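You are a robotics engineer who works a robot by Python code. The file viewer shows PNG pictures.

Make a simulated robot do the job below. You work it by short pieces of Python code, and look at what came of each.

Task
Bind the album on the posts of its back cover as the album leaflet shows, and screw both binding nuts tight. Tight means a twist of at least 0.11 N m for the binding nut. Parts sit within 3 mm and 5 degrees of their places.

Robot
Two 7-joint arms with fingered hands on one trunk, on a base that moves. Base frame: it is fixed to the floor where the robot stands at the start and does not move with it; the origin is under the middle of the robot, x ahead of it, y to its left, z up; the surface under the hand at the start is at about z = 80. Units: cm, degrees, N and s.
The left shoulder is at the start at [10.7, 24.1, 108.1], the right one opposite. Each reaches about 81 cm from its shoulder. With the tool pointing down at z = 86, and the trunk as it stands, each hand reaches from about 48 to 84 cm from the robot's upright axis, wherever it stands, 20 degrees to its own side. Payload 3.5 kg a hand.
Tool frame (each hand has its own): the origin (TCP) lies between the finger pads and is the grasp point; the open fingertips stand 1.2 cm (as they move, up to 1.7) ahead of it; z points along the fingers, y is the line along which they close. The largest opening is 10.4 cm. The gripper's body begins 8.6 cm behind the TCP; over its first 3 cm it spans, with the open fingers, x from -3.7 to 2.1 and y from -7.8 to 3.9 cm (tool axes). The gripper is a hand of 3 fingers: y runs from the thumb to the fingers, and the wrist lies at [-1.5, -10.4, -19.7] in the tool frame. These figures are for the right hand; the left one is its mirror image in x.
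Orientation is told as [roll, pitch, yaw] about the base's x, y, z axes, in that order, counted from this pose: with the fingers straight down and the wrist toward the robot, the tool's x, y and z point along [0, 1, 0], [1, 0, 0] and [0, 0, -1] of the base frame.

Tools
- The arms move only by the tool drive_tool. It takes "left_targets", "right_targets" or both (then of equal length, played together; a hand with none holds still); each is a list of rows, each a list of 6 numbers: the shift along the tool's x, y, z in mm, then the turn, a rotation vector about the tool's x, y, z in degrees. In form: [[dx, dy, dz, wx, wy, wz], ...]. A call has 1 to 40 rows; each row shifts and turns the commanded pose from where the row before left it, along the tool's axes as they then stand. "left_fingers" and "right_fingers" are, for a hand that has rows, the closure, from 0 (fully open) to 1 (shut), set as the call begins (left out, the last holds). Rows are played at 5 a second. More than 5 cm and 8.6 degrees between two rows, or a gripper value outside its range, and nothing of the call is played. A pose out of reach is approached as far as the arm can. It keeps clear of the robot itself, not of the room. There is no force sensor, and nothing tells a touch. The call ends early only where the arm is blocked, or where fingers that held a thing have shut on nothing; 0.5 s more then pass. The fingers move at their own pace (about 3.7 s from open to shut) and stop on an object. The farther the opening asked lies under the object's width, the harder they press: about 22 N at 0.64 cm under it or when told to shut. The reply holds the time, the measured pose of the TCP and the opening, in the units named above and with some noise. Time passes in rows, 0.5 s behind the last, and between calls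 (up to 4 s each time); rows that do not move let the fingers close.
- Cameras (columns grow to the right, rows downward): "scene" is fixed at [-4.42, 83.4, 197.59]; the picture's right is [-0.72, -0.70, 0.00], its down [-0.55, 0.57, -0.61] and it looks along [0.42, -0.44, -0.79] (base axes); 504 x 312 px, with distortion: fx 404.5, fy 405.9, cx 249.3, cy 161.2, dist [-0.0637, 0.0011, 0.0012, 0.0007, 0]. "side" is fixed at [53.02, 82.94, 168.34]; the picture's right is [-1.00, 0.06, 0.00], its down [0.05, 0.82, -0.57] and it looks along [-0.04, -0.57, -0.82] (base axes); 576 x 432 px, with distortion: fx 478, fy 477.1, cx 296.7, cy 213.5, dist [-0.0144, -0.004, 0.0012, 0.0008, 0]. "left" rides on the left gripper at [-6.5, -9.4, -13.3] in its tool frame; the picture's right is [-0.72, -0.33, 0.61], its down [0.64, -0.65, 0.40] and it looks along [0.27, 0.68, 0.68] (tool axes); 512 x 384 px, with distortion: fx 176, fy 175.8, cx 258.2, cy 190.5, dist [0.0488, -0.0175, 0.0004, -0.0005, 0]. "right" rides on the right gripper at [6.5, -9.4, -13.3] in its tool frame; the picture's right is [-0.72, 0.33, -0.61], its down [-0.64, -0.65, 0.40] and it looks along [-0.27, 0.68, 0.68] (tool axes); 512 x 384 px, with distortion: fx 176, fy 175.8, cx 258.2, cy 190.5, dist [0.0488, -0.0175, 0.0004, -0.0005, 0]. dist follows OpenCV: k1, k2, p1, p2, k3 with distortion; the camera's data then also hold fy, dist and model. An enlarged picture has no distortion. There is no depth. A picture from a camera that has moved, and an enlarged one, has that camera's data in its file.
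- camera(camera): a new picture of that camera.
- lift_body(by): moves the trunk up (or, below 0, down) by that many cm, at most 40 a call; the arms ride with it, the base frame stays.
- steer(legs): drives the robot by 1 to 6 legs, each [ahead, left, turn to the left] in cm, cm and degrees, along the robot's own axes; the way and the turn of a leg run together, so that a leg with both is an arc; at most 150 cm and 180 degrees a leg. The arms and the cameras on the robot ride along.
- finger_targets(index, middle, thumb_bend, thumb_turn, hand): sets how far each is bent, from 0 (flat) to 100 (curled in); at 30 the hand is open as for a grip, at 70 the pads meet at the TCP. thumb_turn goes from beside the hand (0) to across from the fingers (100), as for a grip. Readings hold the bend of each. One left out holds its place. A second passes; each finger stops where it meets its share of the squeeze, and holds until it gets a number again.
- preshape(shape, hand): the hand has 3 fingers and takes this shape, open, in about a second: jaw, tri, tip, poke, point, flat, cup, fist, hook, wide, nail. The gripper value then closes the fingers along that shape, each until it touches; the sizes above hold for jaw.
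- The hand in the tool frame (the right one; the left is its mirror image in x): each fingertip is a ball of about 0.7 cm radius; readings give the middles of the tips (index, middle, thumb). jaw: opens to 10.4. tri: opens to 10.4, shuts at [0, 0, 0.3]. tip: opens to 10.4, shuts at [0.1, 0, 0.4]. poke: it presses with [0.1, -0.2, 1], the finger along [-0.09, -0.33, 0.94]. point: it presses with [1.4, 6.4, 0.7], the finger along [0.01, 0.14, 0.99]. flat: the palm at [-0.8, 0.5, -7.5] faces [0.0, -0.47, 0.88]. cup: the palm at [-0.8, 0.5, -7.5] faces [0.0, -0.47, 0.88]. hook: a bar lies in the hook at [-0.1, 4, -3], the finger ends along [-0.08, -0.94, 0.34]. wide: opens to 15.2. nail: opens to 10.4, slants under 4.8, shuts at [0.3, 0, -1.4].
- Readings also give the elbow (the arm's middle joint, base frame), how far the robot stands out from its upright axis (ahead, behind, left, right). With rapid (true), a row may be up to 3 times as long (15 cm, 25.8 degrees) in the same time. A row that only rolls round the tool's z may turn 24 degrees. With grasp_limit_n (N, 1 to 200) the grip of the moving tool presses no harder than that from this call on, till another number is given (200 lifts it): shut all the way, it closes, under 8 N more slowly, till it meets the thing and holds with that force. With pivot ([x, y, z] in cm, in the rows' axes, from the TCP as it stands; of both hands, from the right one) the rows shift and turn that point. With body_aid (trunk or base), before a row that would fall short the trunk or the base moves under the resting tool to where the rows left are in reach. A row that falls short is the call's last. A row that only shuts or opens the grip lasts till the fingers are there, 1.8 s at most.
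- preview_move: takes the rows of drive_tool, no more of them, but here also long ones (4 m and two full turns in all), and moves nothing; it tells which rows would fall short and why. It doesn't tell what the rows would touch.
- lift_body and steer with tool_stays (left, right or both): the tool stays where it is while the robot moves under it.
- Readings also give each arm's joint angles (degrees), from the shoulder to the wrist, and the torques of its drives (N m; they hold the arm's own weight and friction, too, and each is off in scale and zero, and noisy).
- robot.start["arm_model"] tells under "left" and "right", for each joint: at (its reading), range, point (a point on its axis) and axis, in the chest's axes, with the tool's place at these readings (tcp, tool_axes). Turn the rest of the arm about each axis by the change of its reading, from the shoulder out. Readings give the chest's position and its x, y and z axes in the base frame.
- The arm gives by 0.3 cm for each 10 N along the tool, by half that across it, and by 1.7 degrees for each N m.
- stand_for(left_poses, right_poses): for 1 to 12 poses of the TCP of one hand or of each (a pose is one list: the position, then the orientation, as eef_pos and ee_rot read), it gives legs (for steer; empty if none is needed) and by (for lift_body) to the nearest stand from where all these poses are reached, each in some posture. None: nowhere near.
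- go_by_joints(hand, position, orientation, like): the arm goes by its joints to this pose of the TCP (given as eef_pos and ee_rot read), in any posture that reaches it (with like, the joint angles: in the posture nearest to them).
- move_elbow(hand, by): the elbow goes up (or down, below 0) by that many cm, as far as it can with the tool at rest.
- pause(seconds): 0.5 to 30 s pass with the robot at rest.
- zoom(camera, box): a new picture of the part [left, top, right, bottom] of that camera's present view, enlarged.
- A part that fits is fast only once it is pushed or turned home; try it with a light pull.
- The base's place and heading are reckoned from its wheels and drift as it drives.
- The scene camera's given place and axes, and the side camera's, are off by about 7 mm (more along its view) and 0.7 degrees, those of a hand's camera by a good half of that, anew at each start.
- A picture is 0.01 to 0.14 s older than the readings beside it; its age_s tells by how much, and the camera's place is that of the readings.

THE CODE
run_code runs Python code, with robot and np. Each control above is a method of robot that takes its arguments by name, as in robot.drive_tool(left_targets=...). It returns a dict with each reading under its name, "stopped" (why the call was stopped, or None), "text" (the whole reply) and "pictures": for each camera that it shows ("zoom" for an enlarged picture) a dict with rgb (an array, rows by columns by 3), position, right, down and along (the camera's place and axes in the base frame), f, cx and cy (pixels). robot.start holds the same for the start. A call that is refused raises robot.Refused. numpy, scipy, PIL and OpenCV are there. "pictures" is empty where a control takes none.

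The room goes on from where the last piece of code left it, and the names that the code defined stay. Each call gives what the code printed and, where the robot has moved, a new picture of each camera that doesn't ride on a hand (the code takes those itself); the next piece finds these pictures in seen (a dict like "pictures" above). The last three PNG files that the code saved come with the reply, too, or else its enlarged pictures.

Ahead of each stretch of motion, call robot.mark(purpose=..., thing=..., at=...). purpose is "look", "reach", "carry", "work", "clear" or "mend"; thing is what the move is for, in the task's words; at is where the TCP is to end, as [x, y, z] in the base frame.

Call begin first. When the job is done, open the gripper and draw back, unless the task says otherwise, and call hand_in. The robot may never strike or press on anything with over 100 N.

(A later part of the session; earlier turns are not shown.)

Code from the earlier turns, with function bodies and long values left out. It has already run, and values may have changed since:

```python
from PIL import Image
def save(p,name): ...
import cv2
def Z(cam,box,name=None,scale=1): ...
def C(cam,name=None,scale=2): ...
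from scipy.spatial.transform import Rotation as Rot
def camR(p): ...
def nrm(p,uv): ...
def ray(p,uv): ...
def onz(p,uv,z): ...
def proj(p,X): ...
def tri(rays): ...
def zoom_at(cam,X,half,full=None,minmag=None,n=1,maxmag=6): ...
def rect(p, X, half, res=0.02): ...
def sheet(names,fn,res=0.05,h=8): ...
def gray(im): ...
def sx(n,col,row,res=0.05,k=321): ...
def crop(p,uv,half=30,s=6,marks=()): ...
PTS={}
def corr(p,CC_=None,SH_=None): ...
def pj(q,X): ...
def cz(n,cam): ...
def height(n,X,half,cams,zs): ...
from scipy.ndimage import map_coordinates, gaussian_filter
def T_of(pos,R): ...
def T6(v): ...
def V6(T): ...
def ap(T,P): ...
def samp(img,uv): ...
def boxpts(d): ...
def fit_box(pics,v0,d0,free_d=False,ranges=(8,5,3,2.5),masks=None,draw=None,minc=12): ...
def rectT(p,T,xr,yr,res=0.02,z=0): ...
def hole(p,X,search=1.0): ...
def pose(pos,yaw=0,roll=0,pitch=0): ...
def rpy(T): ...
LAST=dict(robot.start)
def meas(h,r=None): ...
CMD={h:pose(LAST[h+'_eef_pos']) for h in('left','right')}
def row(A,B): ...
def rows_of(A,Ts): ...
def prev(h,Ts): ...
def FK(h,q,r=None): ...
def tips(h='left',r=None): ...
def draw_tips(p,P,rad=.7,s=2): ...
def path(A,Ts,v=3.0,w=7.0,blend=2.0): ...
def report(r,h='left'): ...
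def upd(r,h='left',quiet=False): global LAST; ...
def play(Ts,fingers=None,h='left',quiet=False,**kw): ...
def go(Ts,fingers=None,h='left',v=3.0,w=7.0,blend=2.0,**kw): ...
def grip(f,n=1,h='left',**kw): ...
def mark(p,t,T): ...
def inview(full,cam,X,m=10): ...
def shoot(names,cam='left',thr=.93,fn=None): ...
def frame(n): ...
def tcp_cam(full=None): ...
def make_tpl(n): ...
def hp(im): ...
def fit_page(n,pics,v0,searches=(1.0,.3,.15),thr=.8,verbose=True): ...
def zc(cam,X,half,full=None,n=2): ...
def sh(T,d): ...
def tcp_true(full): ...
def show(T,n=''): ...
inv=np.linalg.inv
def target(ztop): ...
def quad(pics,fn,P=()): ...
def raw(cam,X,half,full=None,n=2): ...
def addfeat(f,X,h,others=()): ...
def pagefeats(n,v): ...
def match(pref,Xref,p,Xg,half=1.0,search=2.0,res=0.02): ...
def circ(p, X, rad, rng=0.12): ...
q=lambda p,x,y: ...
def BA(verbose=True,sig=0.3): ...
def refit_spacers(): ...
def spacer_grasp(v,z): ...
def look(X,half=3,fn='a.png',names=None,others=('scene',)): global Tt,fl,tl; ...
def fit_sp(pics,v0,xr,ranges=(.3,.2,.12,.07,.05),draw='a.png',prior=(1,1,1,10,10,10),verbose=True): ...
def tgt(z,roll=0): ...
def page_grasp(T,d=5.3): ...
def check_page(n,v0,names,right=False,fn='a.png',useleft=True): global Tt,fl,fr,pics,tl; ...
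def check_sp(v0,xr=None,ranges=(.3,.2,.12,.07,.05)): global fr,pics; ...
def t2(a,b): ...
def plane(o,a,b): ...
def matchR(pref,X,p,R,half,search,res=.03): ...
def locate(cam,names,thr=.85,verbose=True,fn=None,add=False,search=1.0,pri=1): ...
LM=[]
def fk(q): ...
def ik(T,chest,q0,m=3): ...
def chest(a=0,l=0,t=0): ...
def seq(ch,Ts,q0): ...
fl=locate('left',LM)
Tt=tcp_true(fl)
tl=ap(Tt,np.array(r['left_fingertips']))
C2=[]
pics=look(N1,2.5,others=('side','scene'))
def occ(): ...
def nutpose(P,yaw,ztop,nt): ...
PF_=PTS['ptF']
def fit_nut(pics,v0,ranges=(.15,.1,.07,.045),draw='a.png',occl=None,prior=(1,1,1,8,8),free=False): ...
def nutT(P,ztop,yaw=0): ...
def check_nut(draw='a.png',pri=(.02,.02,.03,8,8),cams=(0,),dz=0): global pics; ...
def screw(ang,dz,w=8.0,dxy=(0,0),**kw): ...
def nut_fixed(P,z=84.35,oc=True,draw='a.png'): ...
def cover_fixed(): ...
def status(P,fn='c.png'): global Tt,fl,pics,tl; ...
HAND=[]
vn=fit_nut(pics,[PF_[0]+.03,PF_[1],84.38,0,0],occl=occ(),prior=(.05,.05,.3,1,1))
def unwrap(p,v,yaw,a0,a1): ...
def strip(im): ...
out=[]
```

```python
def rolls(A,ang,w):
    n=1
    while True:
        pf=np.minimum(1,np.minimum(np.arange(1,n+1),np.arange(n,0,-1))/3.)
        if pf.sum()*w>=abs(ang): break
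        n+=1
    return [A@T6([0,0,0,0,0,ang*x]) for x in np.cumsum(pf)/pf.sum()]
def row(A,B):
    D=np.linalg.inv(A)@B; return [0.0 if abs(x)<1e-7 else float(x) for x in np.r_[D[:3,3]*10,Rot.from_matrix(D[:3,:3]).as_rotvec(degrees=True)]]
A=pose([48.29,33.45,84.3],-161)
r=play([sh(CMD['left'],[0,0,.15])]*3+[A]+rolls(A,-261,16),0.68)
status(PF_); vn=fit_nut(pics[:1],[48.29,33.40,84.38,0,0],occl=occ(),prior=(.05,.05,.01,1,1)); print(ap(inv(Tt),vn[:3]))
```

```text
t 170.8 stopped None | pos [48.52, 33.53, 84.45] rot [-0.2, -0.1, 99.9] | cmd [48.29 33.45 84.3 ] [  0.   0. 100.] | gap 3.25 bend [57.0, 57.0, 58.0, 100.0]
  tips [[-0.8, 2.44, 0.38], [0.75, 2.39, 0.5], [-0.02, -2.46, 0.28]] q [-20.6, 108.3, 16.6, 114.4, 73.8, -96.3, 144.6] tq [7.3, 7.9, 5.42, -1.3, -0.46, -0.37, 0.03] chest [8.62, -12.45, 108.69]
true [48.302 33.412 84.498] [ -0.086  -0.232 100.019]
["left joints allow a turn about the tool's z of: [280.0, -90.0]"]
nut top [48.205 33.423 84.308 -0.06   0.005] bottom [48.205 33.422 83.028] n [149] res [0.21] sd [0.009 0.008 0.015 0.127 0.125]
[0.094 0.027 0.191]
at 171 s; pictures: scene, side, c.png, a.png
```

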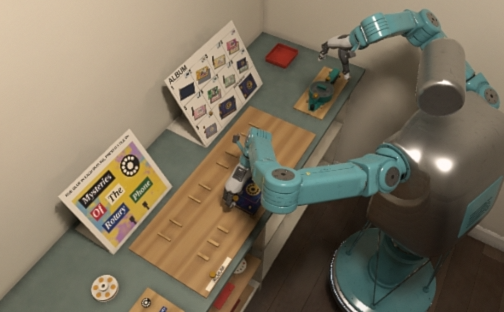

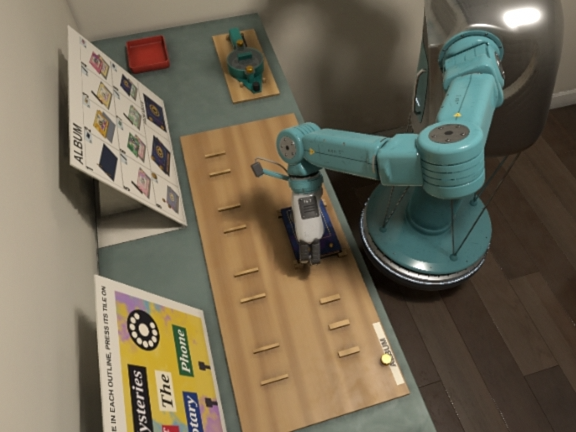

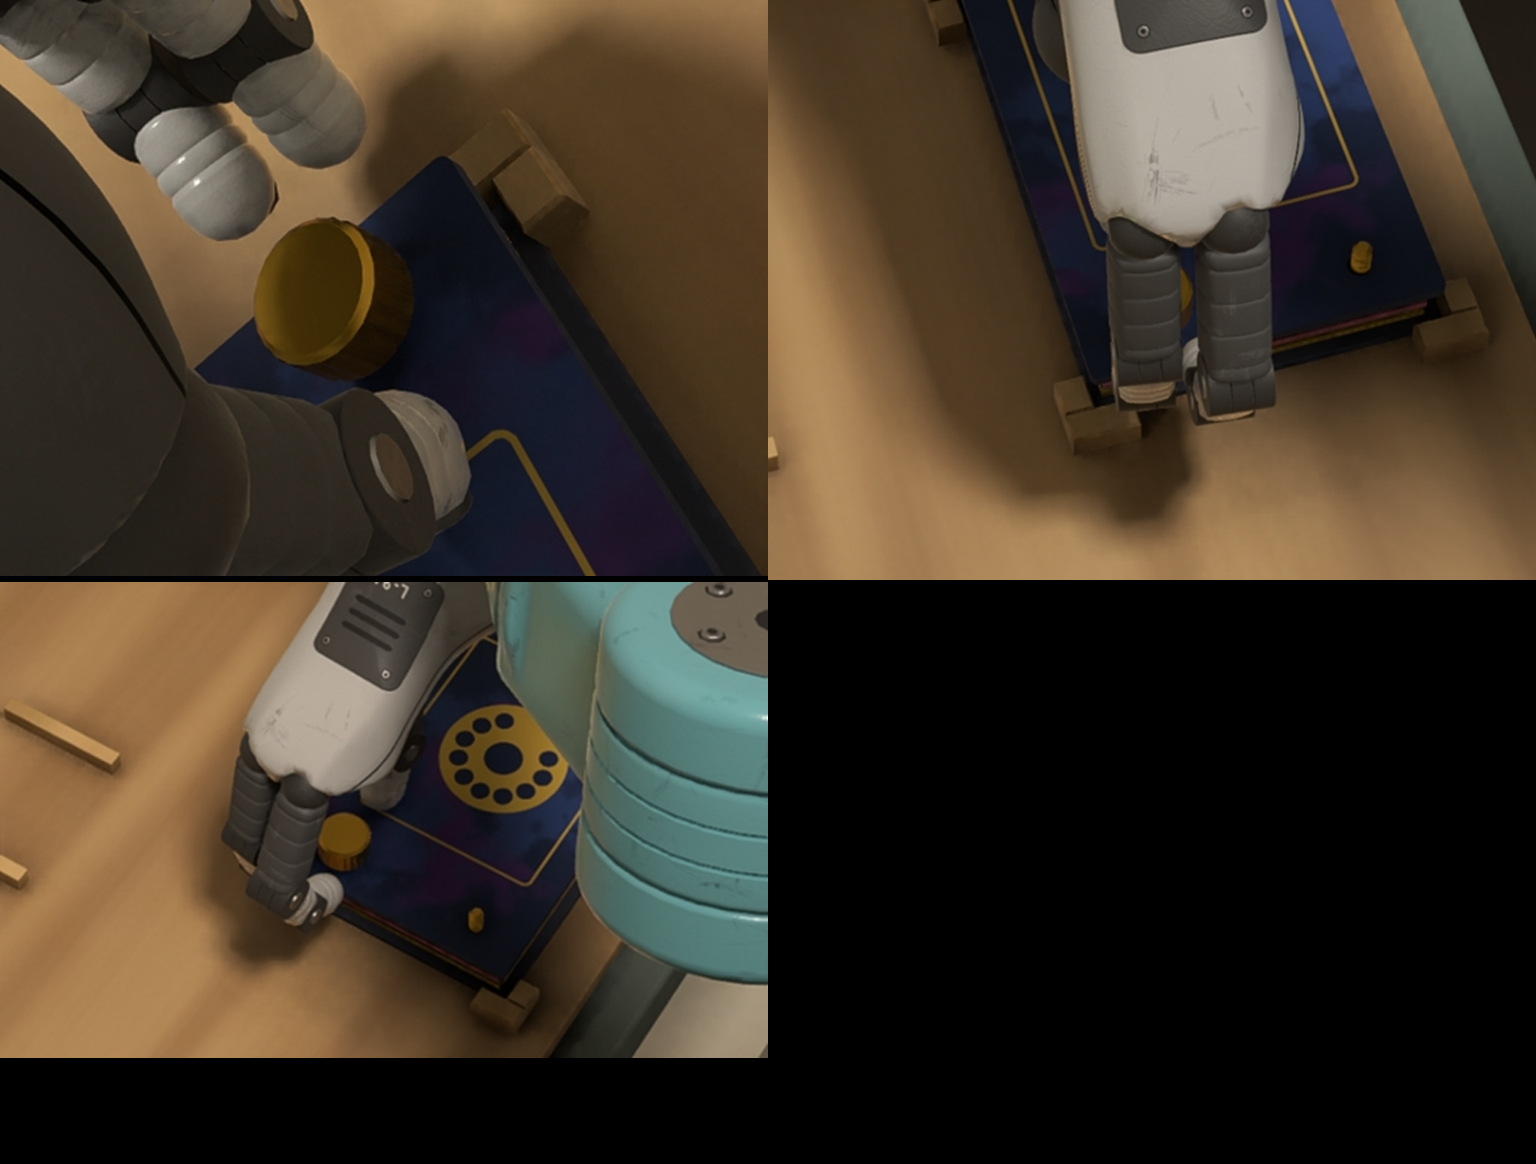

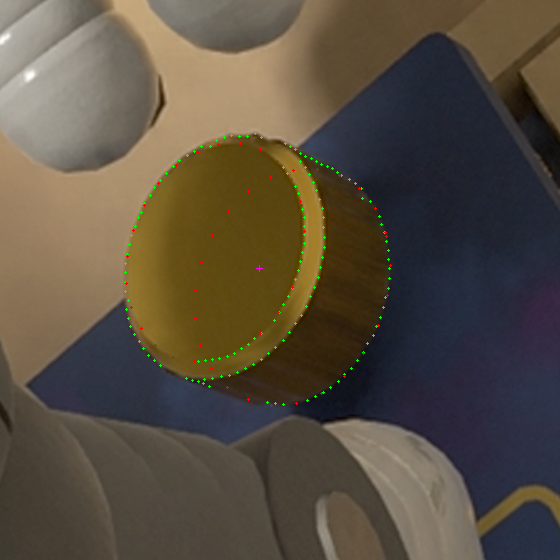

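```python
A=CMD['left']@T6([.03,-.09,.14,0,0,0]); nt=np.array([0,.06,-.05])
r=play([A]*6,1,grasp_limit_n=12)
status(PF_)
r=screw(88,.06)
status(PF_); nut_fixed(PF_+[.04,0,0],84.35)
```

```text
t 172.2 stopped None | pos [48.39, 33.45, 84.37] rot [-0.2, -0.1, 99.8] | cmd [48.276 33.356 84.16 ] [  0.   0. 100.] | gap 1.02 bend [66.0, 66.0, 65.0, 100.0]
  tips [[-0.86, 1.04, 0.5], [0.89, 1.15, 0.4], [0.02, -1.43, 0.35]] q [-20.7, 108.2, 16.6, 114.7, 73.6, -96.2, 144.7] tq [7.05, 9.03, 5.64, -1.0, -0.19, -0.41, 0.03] chest [8.64, -12.45, 108.68]
true [48.262 33.373 84.358] [-0.209 -0.138 99.798]
["left joints allow a turn about the tool's z of: [280.0, -90.0]"]
t 175.0 stopped None | pos [48.23, 33.4, 84.45] rot [-0.1, -0.1, 12.2] | cmd [48.207 33.403 84.1  ] [ 0.  0. 12.] | gap 0.96 bend [67.0, 66.0, 65.0, 100.0]
  tips [[-0.9, 1.0, 0.48], [0.89, 1.15, 0.4], [0.02, -1.43, 0.35]] q [-25.2, 57.3, 50.6, 124.9, 54.2, -76.3, 29.8] tq [1.98, 8.84, 5.85, 0.86, -0.17, 0.77, 0.01] chest [8.62, -12.46, 108.69]
true [48.306 33.296 84.27 ] [-0.212 -0.223 12.327]
["left joints allow a turn about the tool's z of: [200.0, -170.0]"]
nut top [48.275 33.513 84.502 -0.207 -0.222] bottom [48.28  33.508 83.222] n [55, 56] res [0.5, 0.78] sd [0.005 0.013 0.022 0.378 0.372]
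at 175 s; pictures: scene, side, c.png, a.png
```

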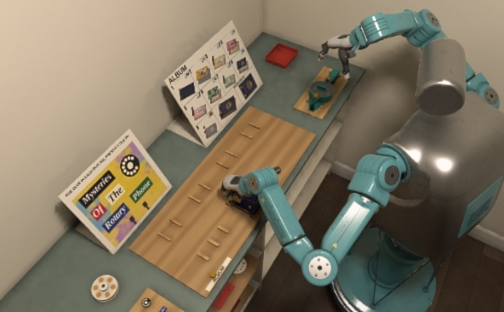

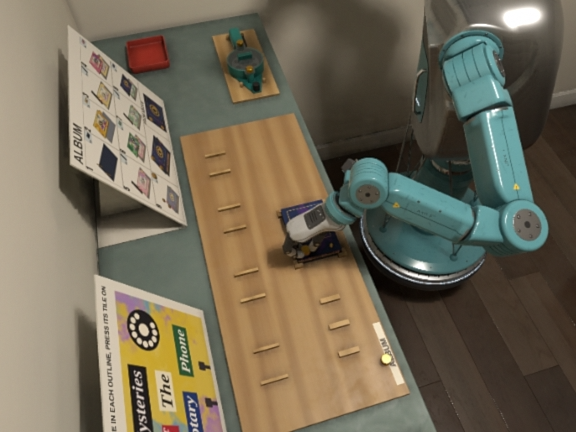

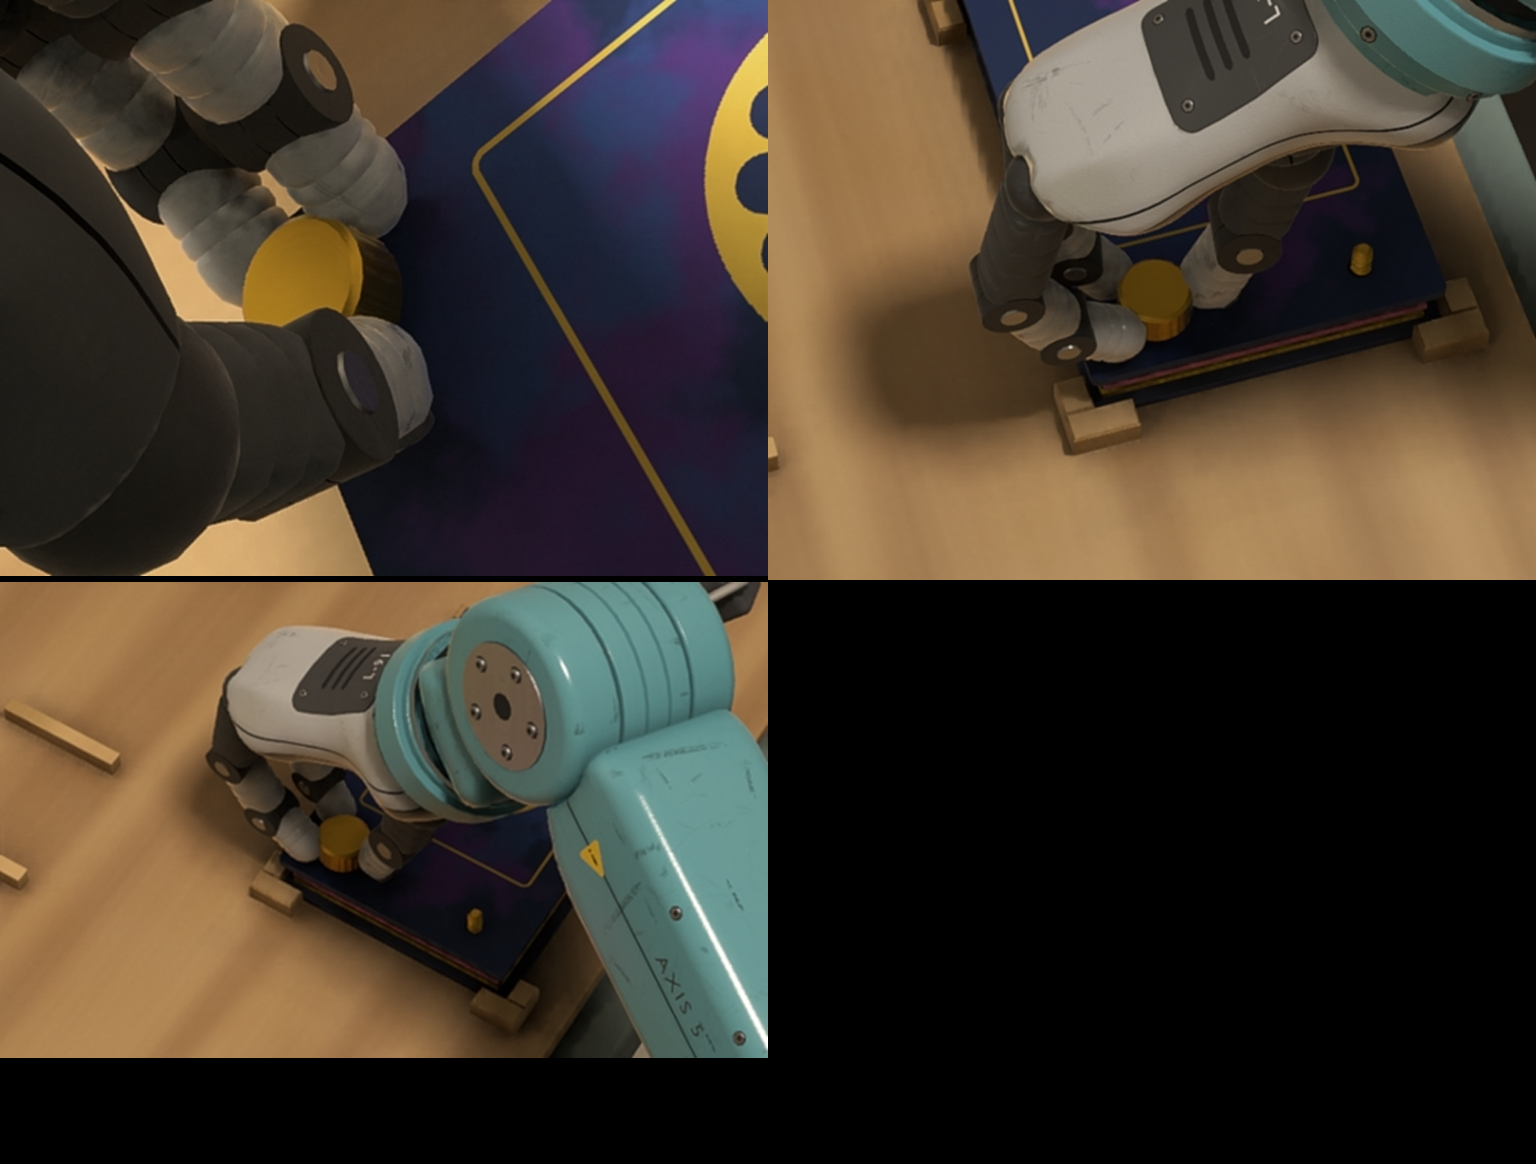

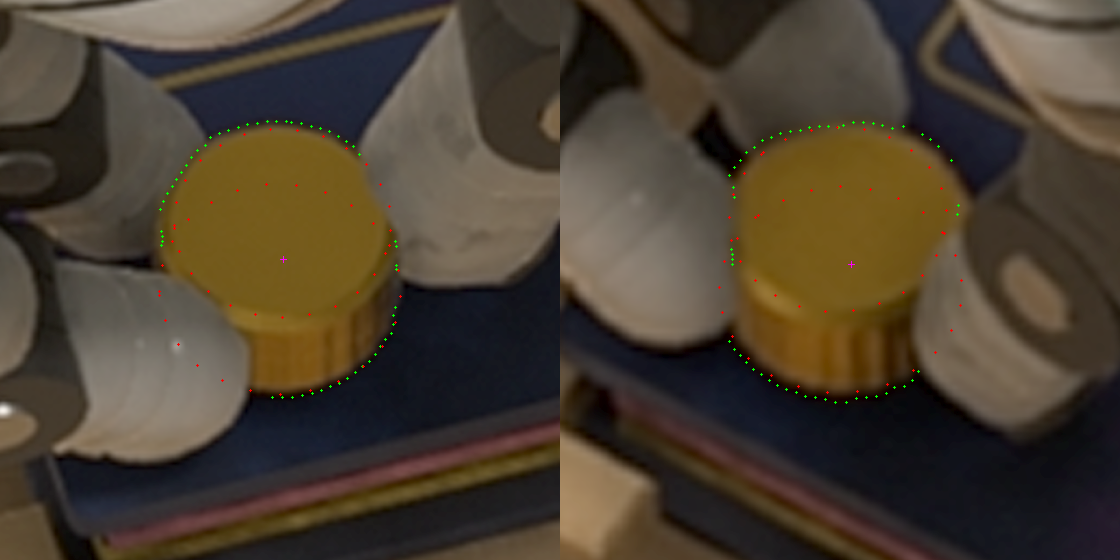

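```python
status(PF_); print(LAST['text'])
```

```text
true [48.306 33.296 84.27 ] [-0.212 -0.222 12.327]
["left joints allow a turn about the tool's z of: [200.0, -170.0]"]
clock: 175.0
left_eef_pos: [48.23, 33.4, 84.45]
left_ee_rot: [-0.1, -0.1, 12.2]
left_finger_gap: 0.96
left_shape: tri
left_bend: [67.0, 66.0, 65.0, 100.0]
left_fingertips: [[-0.9, 1.0, 0.48], [0.89, 1.15, 0.4], [0.02, -1.43, 0.35]]
left_joint angles: [-25.2, 57.3, 50.6, 124.9, 54.2, -76.3, 29.8]
left_joint torques: [1.98, 8.84, 5.85, 0.86, -0.17, 0.77, 0.01]
left_elbow: [11.53, 38.57, 95.67]
right_eef_pos: [47.4, -11.16, 113.2]
right_ee_rot: [0.1, 0.0, -9.9]
right_finger_gap: 10.35
right_shape: jaw
right_bend: [30.0, 30.0, 30.0, 97.0]
right_fingertips: [[0.54, 5.78, 0.32], [-1.12, 5.96, 0.36], [0.0, -5.9, 0.17]]
right_joint angles: [131.3, -3.1, -70.1, 84.7, -102.2, 109.0, -96.0]
right_joint torques: [14.99, 2.9, 3.03, -1.76, -0.44, 0.07, 0.16]
right_elbow: [33.05, -36.41, 123.0]
left joints allow a turn about the tool's z of: [200.0, -170.0]
trunk travel left (down, up): [-18.0, 57.4]
robot x, y, heading: [0.28, -10.77, -9.7]
stands out: [54.2, 24.0, 57.5, 29.8]
chest position: [8.62, -12.46, 108.69]
chest axes: [[0.9559, -0.1656, -0.2427], [0.1707, 0.9853, 0.0001], [0.2392, -0.0415, 0.9701]]
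at 175 s; pictures: c.png
```

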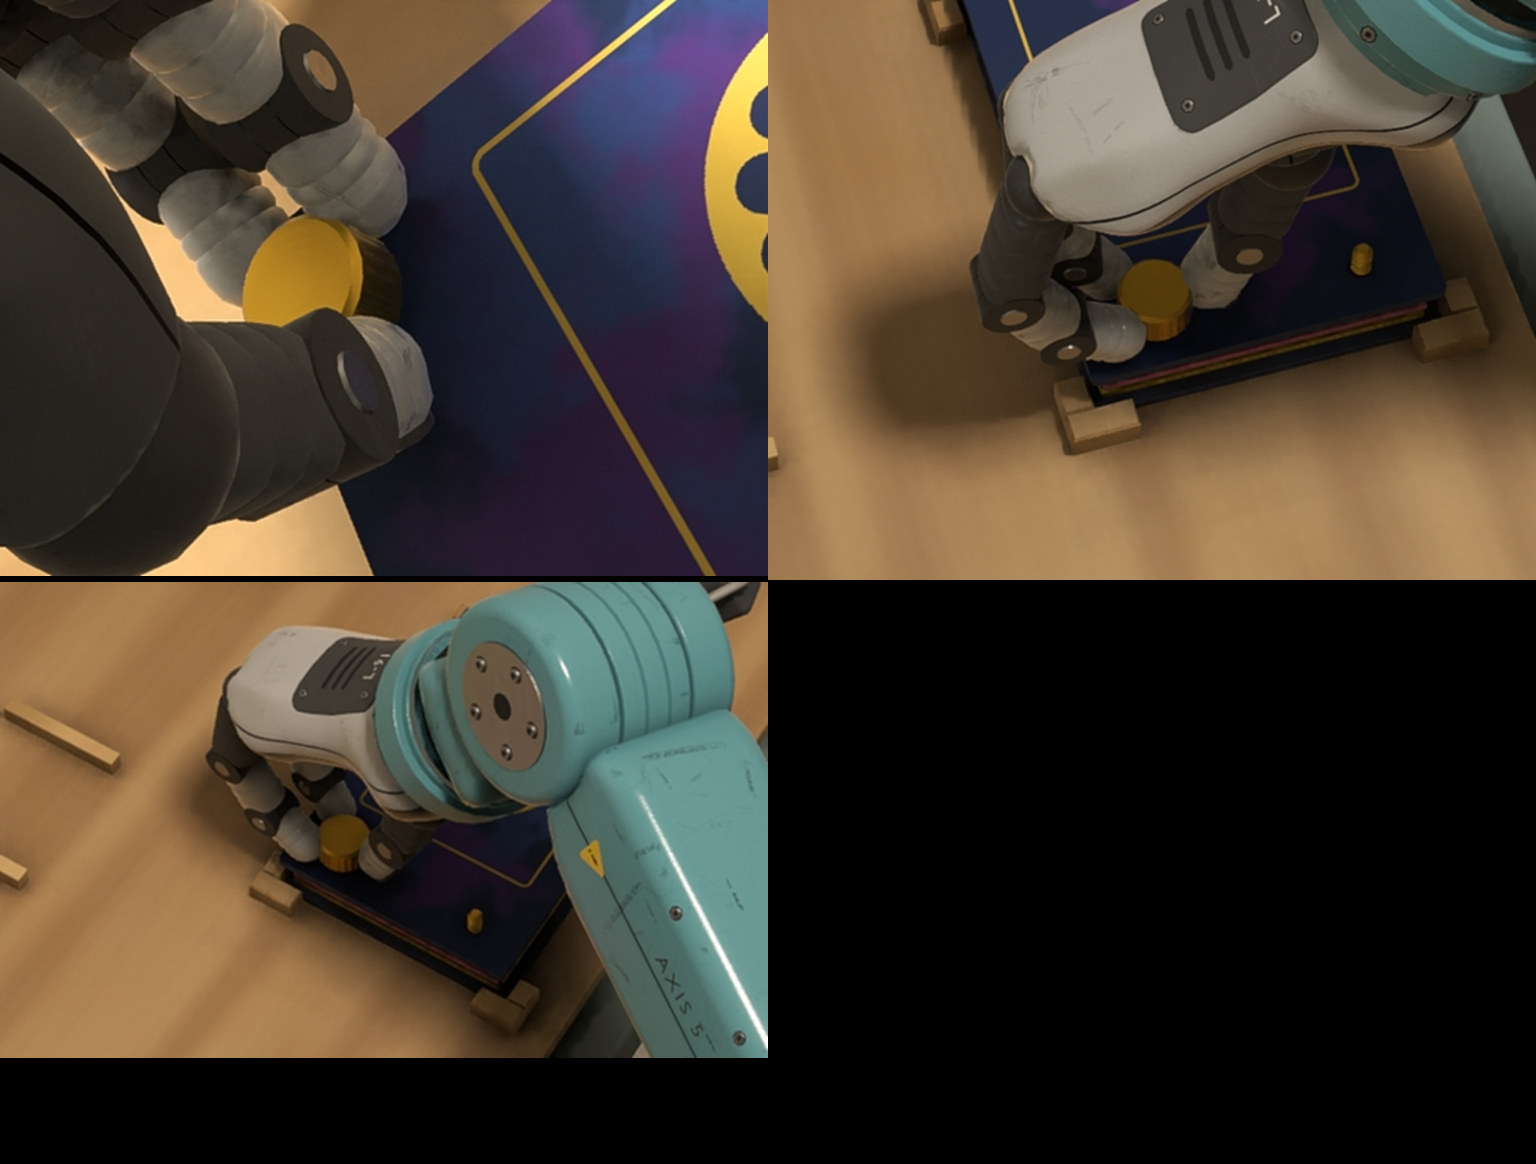

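```python
mark('work','binding nut',sh(CMD['left'],[0,0,-.03]))
screw(86,.02); status(PF_); print(LAST['left_fingertips'],LAST['left_joint torques'])
Image.fromarray(np.hstack([HAND[-2]['rgb'],HAND[-1]['rgb']]).astype(np.uint8)).save('b.png')
```

```text
t 177.7 stopped None | pos [48.24, 33.43, 84.39] rot [0.0, -0.5, -73.8] | cmd [48.249 33.473 84.08 ] [  0.   0. -74.] | gap 1.13 bend [68.0, 67.0, 65.0, 100.0]
  tips [[-0.9, 1.0, 0.48], [0.88, 1.02, 0.43], [-0.06, -1.42, 0.31]] q [-16.4, 77.0, 36.1, 85.9, 114.7, -84.7, -76.2] tq [5.81, 12.16, 6.53, 0.89, 0.95, 0.83, -0.04] chest [8.6, -12.43, 108.68]
true [48.21  33.382 84.161] [  0.135  -0.55  -73.944]
["left joints allow a turn about the tool's z of: [110.0, -220.0]"]
[[-0.9, 1.0, 0.48], [0.88, 1.02, 0.43], [-0.06, -1.42, 0.31]] [5.81, 12.16, 6.53, 0.89, 0.95, 0.83, -0.04]
at 178 s; pictures: scene, side, c.png, b.png
```

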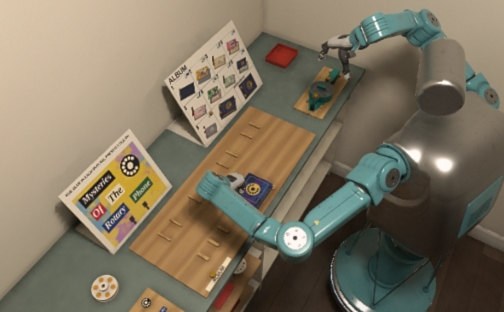

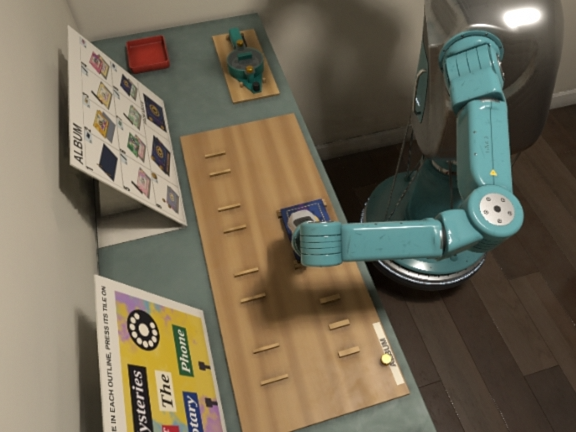

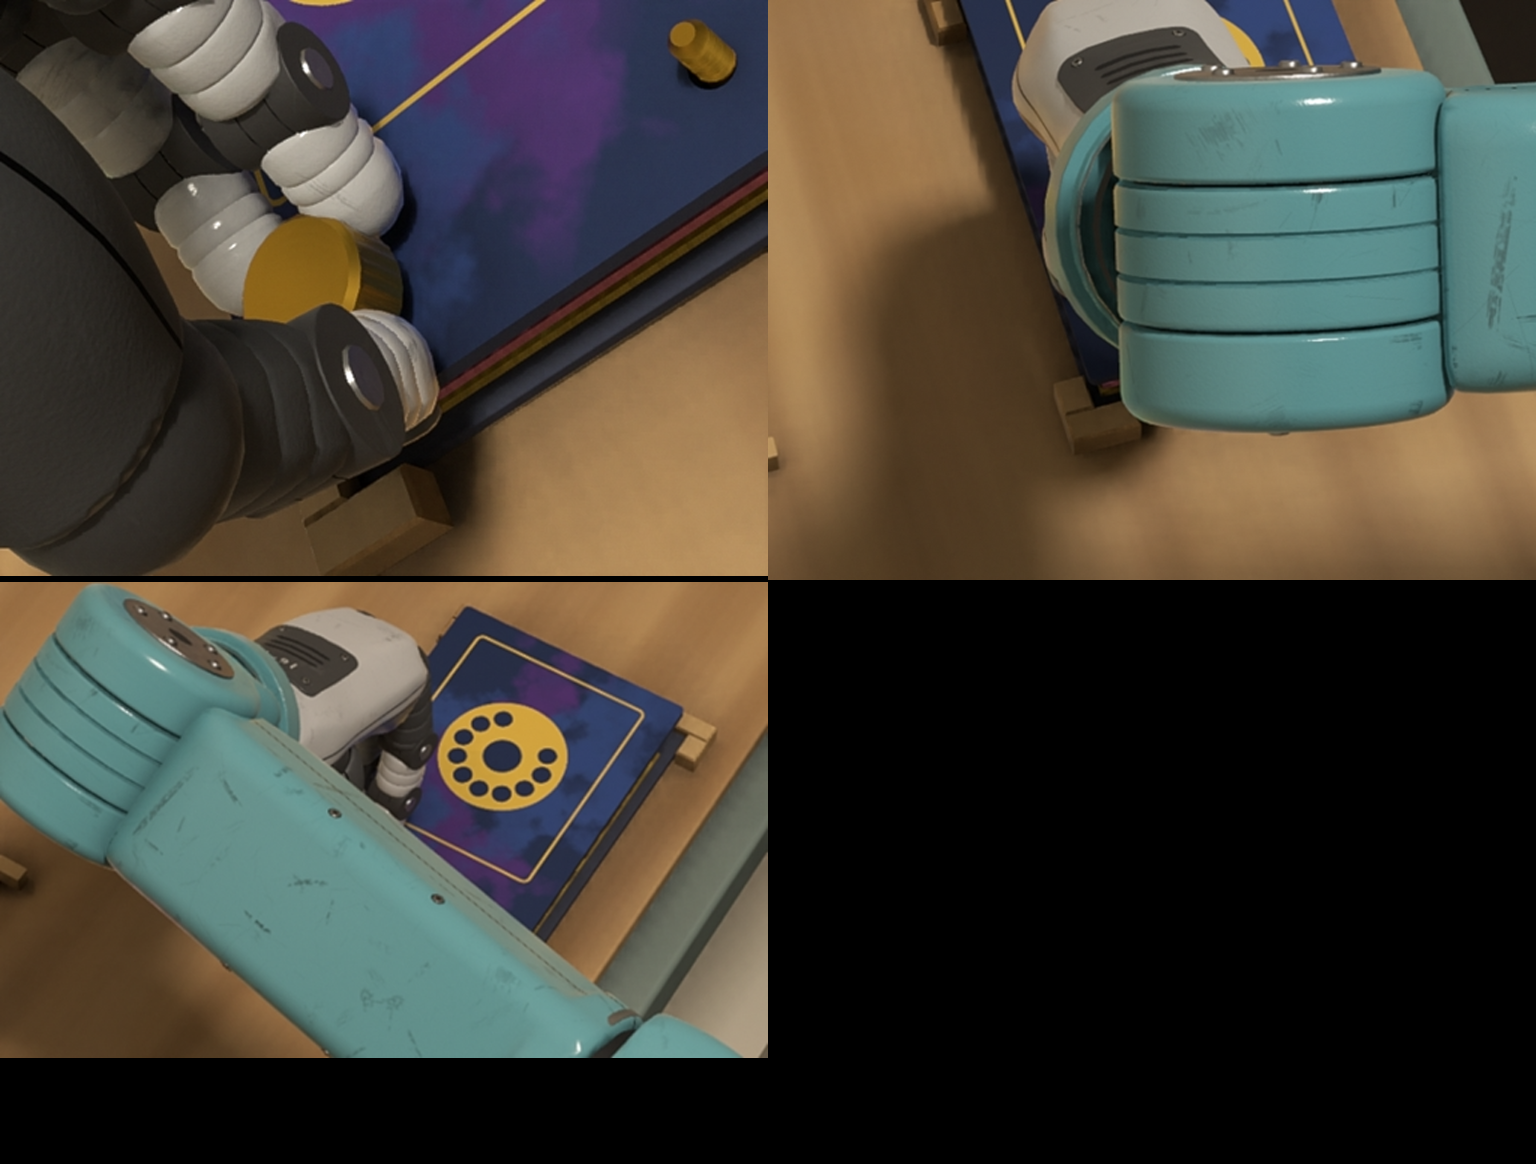

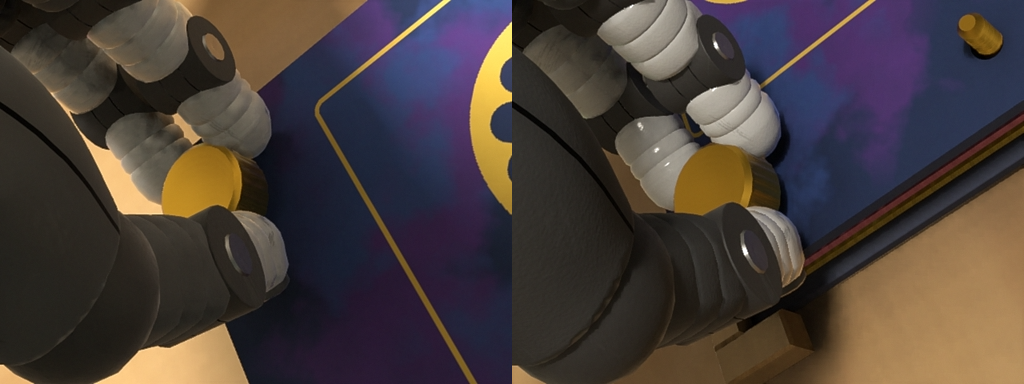

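```python
out=[]
for h in HAND[-4:]:
    pass
p=corr(HAND[-1])
v=fit_nut([p],[48.29,33.41,84.3,0,0],occl=occ(),prior=(.03,.03,.5,.3,.3)); print('in tool',ap(inv(Tt),v[:3]))
import inspect
print([ (i,HAND[i].keys()) for i in (-1,)], len(HAND))
```

```text
nut top [48.473 33.259 83.995  0.063  0.231] bottom [48.468 33.26  82.715] n [50] res [0.15] sd [0.041 0.037 0.062 0.21  0.315]
in tool [0.219 0.19  0.169]
[(-1, dict_keys(['position', 'right', 'down', 'along', 'f', 'cx', 'cy', 'age_s', 'rgb', 'cam', 'shot', '_R']))] 8
at 178 s; pictures: a.png
```

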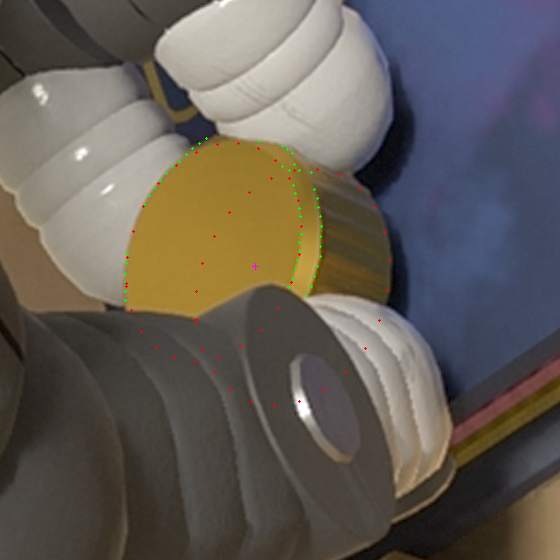

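```python
def nut_on_post(p,P,z0=84.3):
    v=fit_nut([p],[P[0],P[1],z0,0,0],occl=None,prior=(.003,.003,.5,.1,.1),draw=None); return v
PFs=np.array([48.29,33.41])
rows_=[]
for h in HAND[-3:]:
    p=corr(h); v=nut_on_post(p,PFs)
    a0=np.degrees(np.arctan2(p['position'][1]-v[1],p['position'][0]-v[0])); print(a0)
    rows_.append(strip(unwrap(p,v,a0,-80,80)))
Image.fromarray(np.vstack(rows_)).resize((1280,2*sum(r.shape[0] for r in rows_))).save('a.png')
```

```text
nut top [48.289 33.413 84.31   0.067  1.135] bottom [48.264 33.414 83.03 ] n [75] res [0.34] sd [0.003 0.003 0.005 0.108 0.249]
-131.95891979922635
nut top [48.289 33.413 84.309  0.078  1.097] bottom [48.264 33.415 83.03 ] n [68] res [0.34] sd [0.003 0.003 0.005 0.121 0.25 ]
-131.9562996251375
nut top [48.312 33.41  84.242  0.06   1.293] bottom [48.283 33.411 82.962] n [63] res [0.28] sd [0.006 0.003 0.008 0.115 0.17 ]
141.8512843908993
at 178 s; pictures: a.png
```

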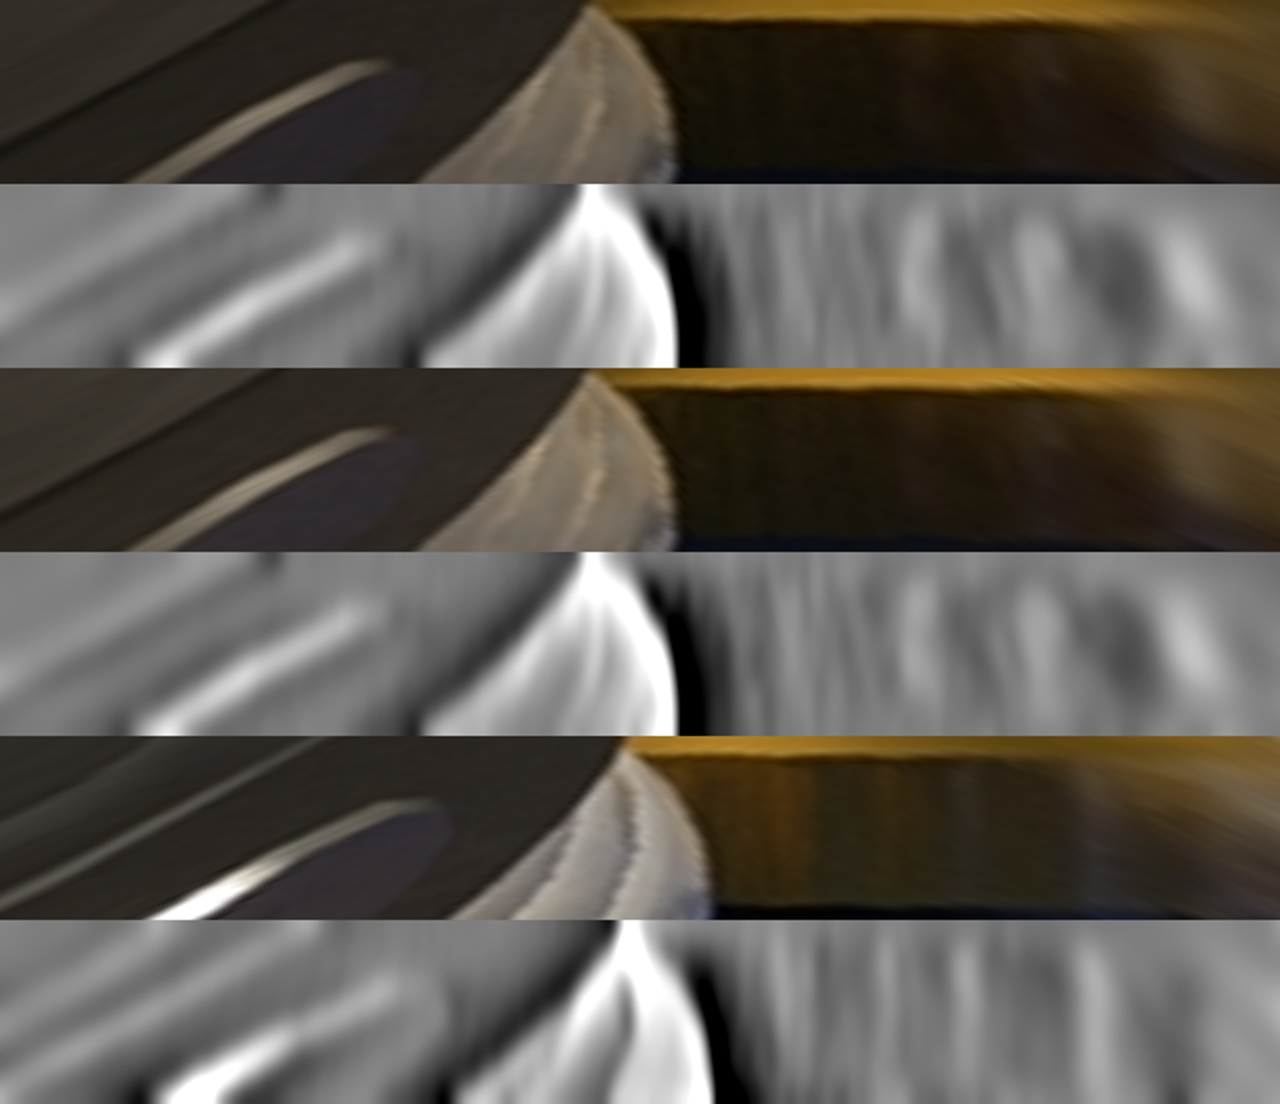

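```python
screw(86,0.0); status(PF_); print(LAST['left_fingertips'],LAST['left_joint torques'])
def ribs(hs,P,fn='a.png'):
    rows_=[]
    for h in hs:
        p=corr(h); v=nut_on_post(p,P)
        a0=np.degrees(np.arctan2(p['position'][1]-v[1],p['position'][0]-v[0]))
        rows_.append(strip(unwrap(p,v,a0,0,70)))
    Image.fromarray(np.vstack(rows_)).resize((840,int(1.5*sum(r.shape[0] for r in rows_)))).save(fn)
ribs(HAND[-3:],PFs)
```

```text
t 180.6 stopped None | pos [48.37, 33.53, 84.32] rot [0.3, 0.1, -159.7] | cmd [48.322 33.436 84.08 ] [   0.    0. -160.] | gap 0.98 bend [67.0, 67.0, 66.0, 100.0]
  tips [[-0.9, 1.18, 0.41], [0.9, 1.16, 0.4], [0.08, -1.26, 0.32]] q [-41.5, 117.5, 24.7, 70.3, 131.9, -99.5, -159.3] tq [10.09, 7.11, 5.48, -2.67, 0.5, -0.37, -0.11] chest [8.61, -12.43, 108.68]
true [48.418 33.337 84.296] [   0.391   -0.003 -159.888]
["left joints allow a turn about the tool's z of: [20.0, -250.0]"]
[[-0.9, 1.18, 0.41], [0.9, 1.16, 0.4], [0.08, -1.26, 0.32]] [10.09, 7.11, 5.48, -2.67, 0.5, -0.37, -0.11]
nut top [48.289 33.413 84.309  0.078  1.097] bottom [48.264 33.415 83.03 ] n [68] res [0.34] sd [0.003 0.003 0.005 0.121 0.25 ]
nut top [48.312 33.41  84.242  0.06   1.293] bottom [48.283 33.411 82.962] n [63] res [0.28] sd [0.006 0.003 0.008 0.115 0.17 ]
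nut top [48.292 33.198 84.257  0.154 -0.117] bottom [48.294 33.201 82.977] n [92] res [0.29] sd [0.004 0.006 0.008 0.119 0.144]
at 181 s; pictures: scene, side, c.png, a.png
```

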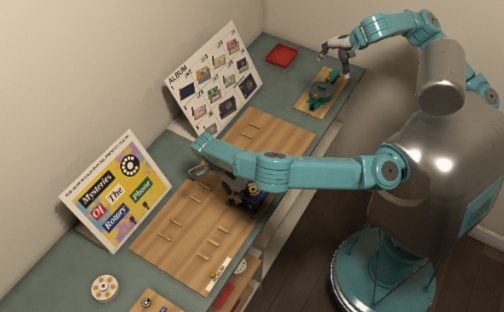

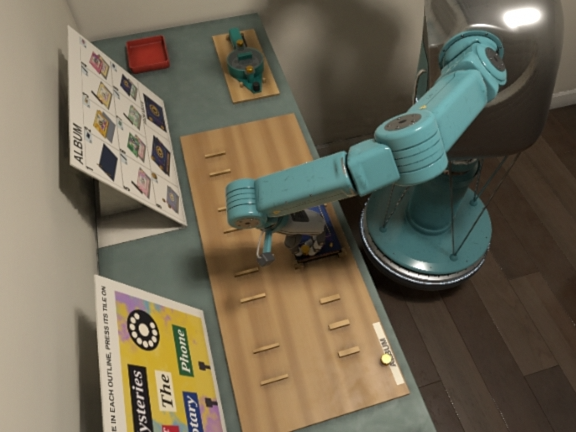

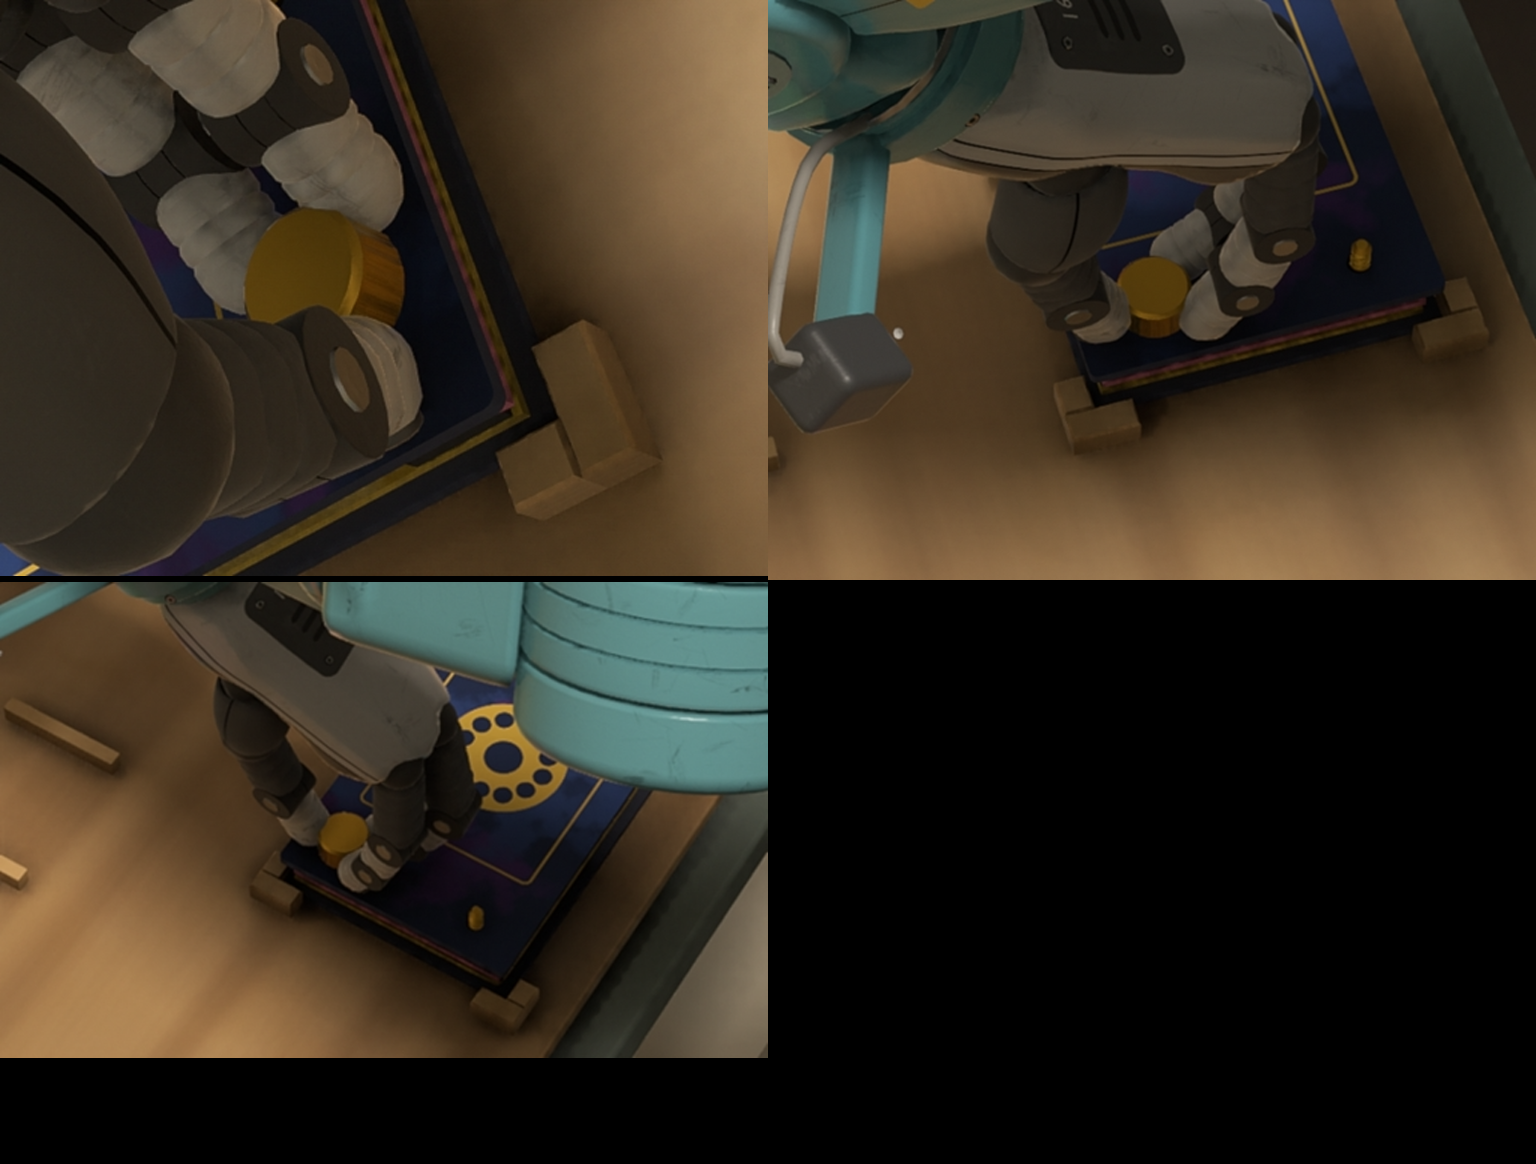

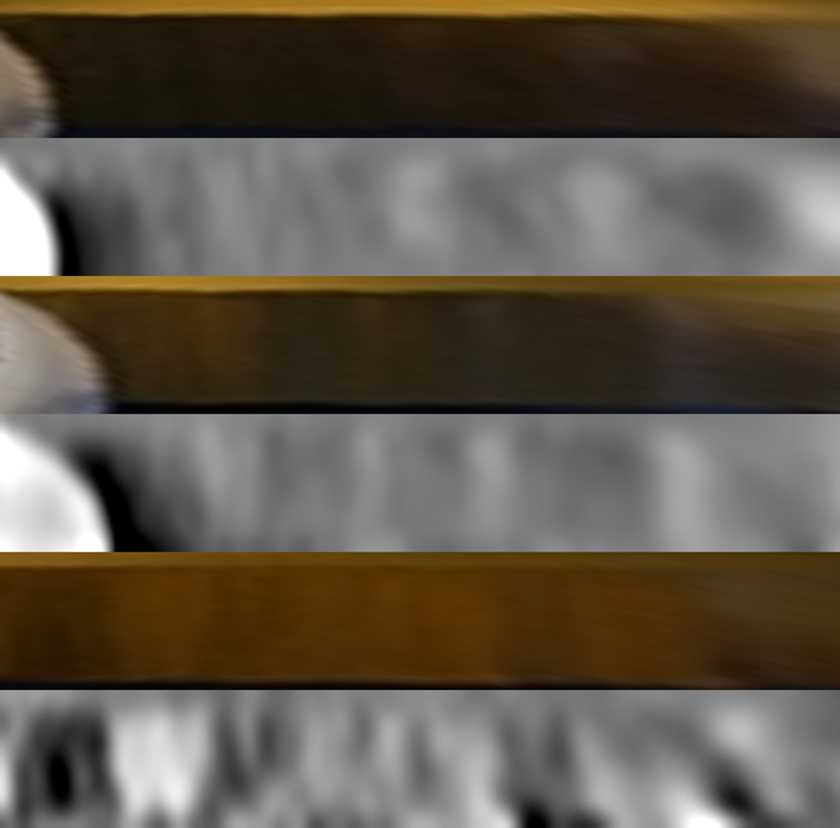

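```python
def tq(n=30):
    a=[]
    for i in range(n):
        r=robot.camera(camera='right'); a.append(r['left_joint torques'])
    a=np.array(a); print(a.mean(0),a.std(0),r['clock']); return a.mean(0)
try: tq(8)
except Exception as e: print(e)
cover_fixed()
nut_fixed(np.array([48.3,33.25,83.755]),84.25)
```

```text
'left_joint torques'
cover pose [45.612 32.774 82.945  0.418 -0.558 12.839] n [2, 10] med res 0.12
nut top [48.346 33.354 84.394 -0.004 -0.102] bottom [48.348 33.354 83.114] n [56, 68] res [0.48, 0.91] sd [0.006 0.009 0.017 0.294 0.316]
at 181 s; pictures: a.png
```

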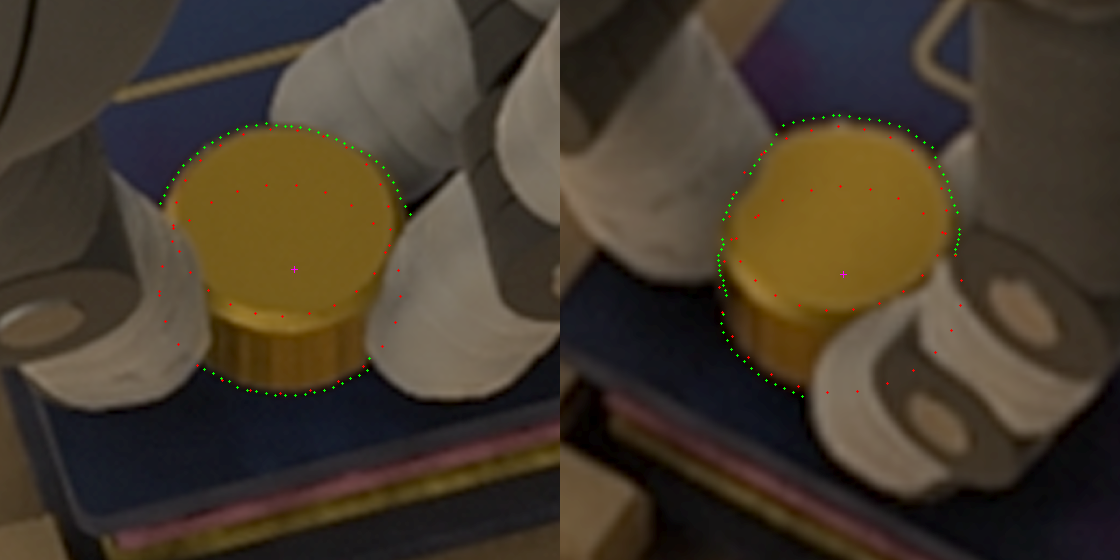

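```python
fl=locate('left',LM+['lab'],verbose=True); Tt=tcp_true(fl); show(Tt,'true'); tl=ap(Tt,np.array(LAST['left_fingertips']))
P_=np.array([48.33,33.28,83.9])
pics=[zc('left',P_,2.6,fl),zc('side',P_,2.6),zc('scene',P_,2.6)]
v=fit_nut(pics,[48.33,33.28,84.27,0,0],occl=occ(),prior=(.5,.5,.5,.3,.3))
quad([zc(c,PTS['ptN'],1.5) for c in('side','scene')],'b.png',np.array([PTS['ptN']]))
```

```text
left85 shift [ 0.044 -0.062 -0.096 -0.076 -0.046 -0.006] [('lab', 0.0)]
true [48.418 33.337 84.296] [   0.391   -0.003 -159.888]
nut top [48.362 33.316 84.414  1.187  0.05 ] bottom [48.361 33.342 83.135] n [89, 52, 67] res [0.26, 0.79, 0.7] sd [0.004 0.005 0.007 0.102 0.168]
at 181 s; pictures: a.png, b.png
```

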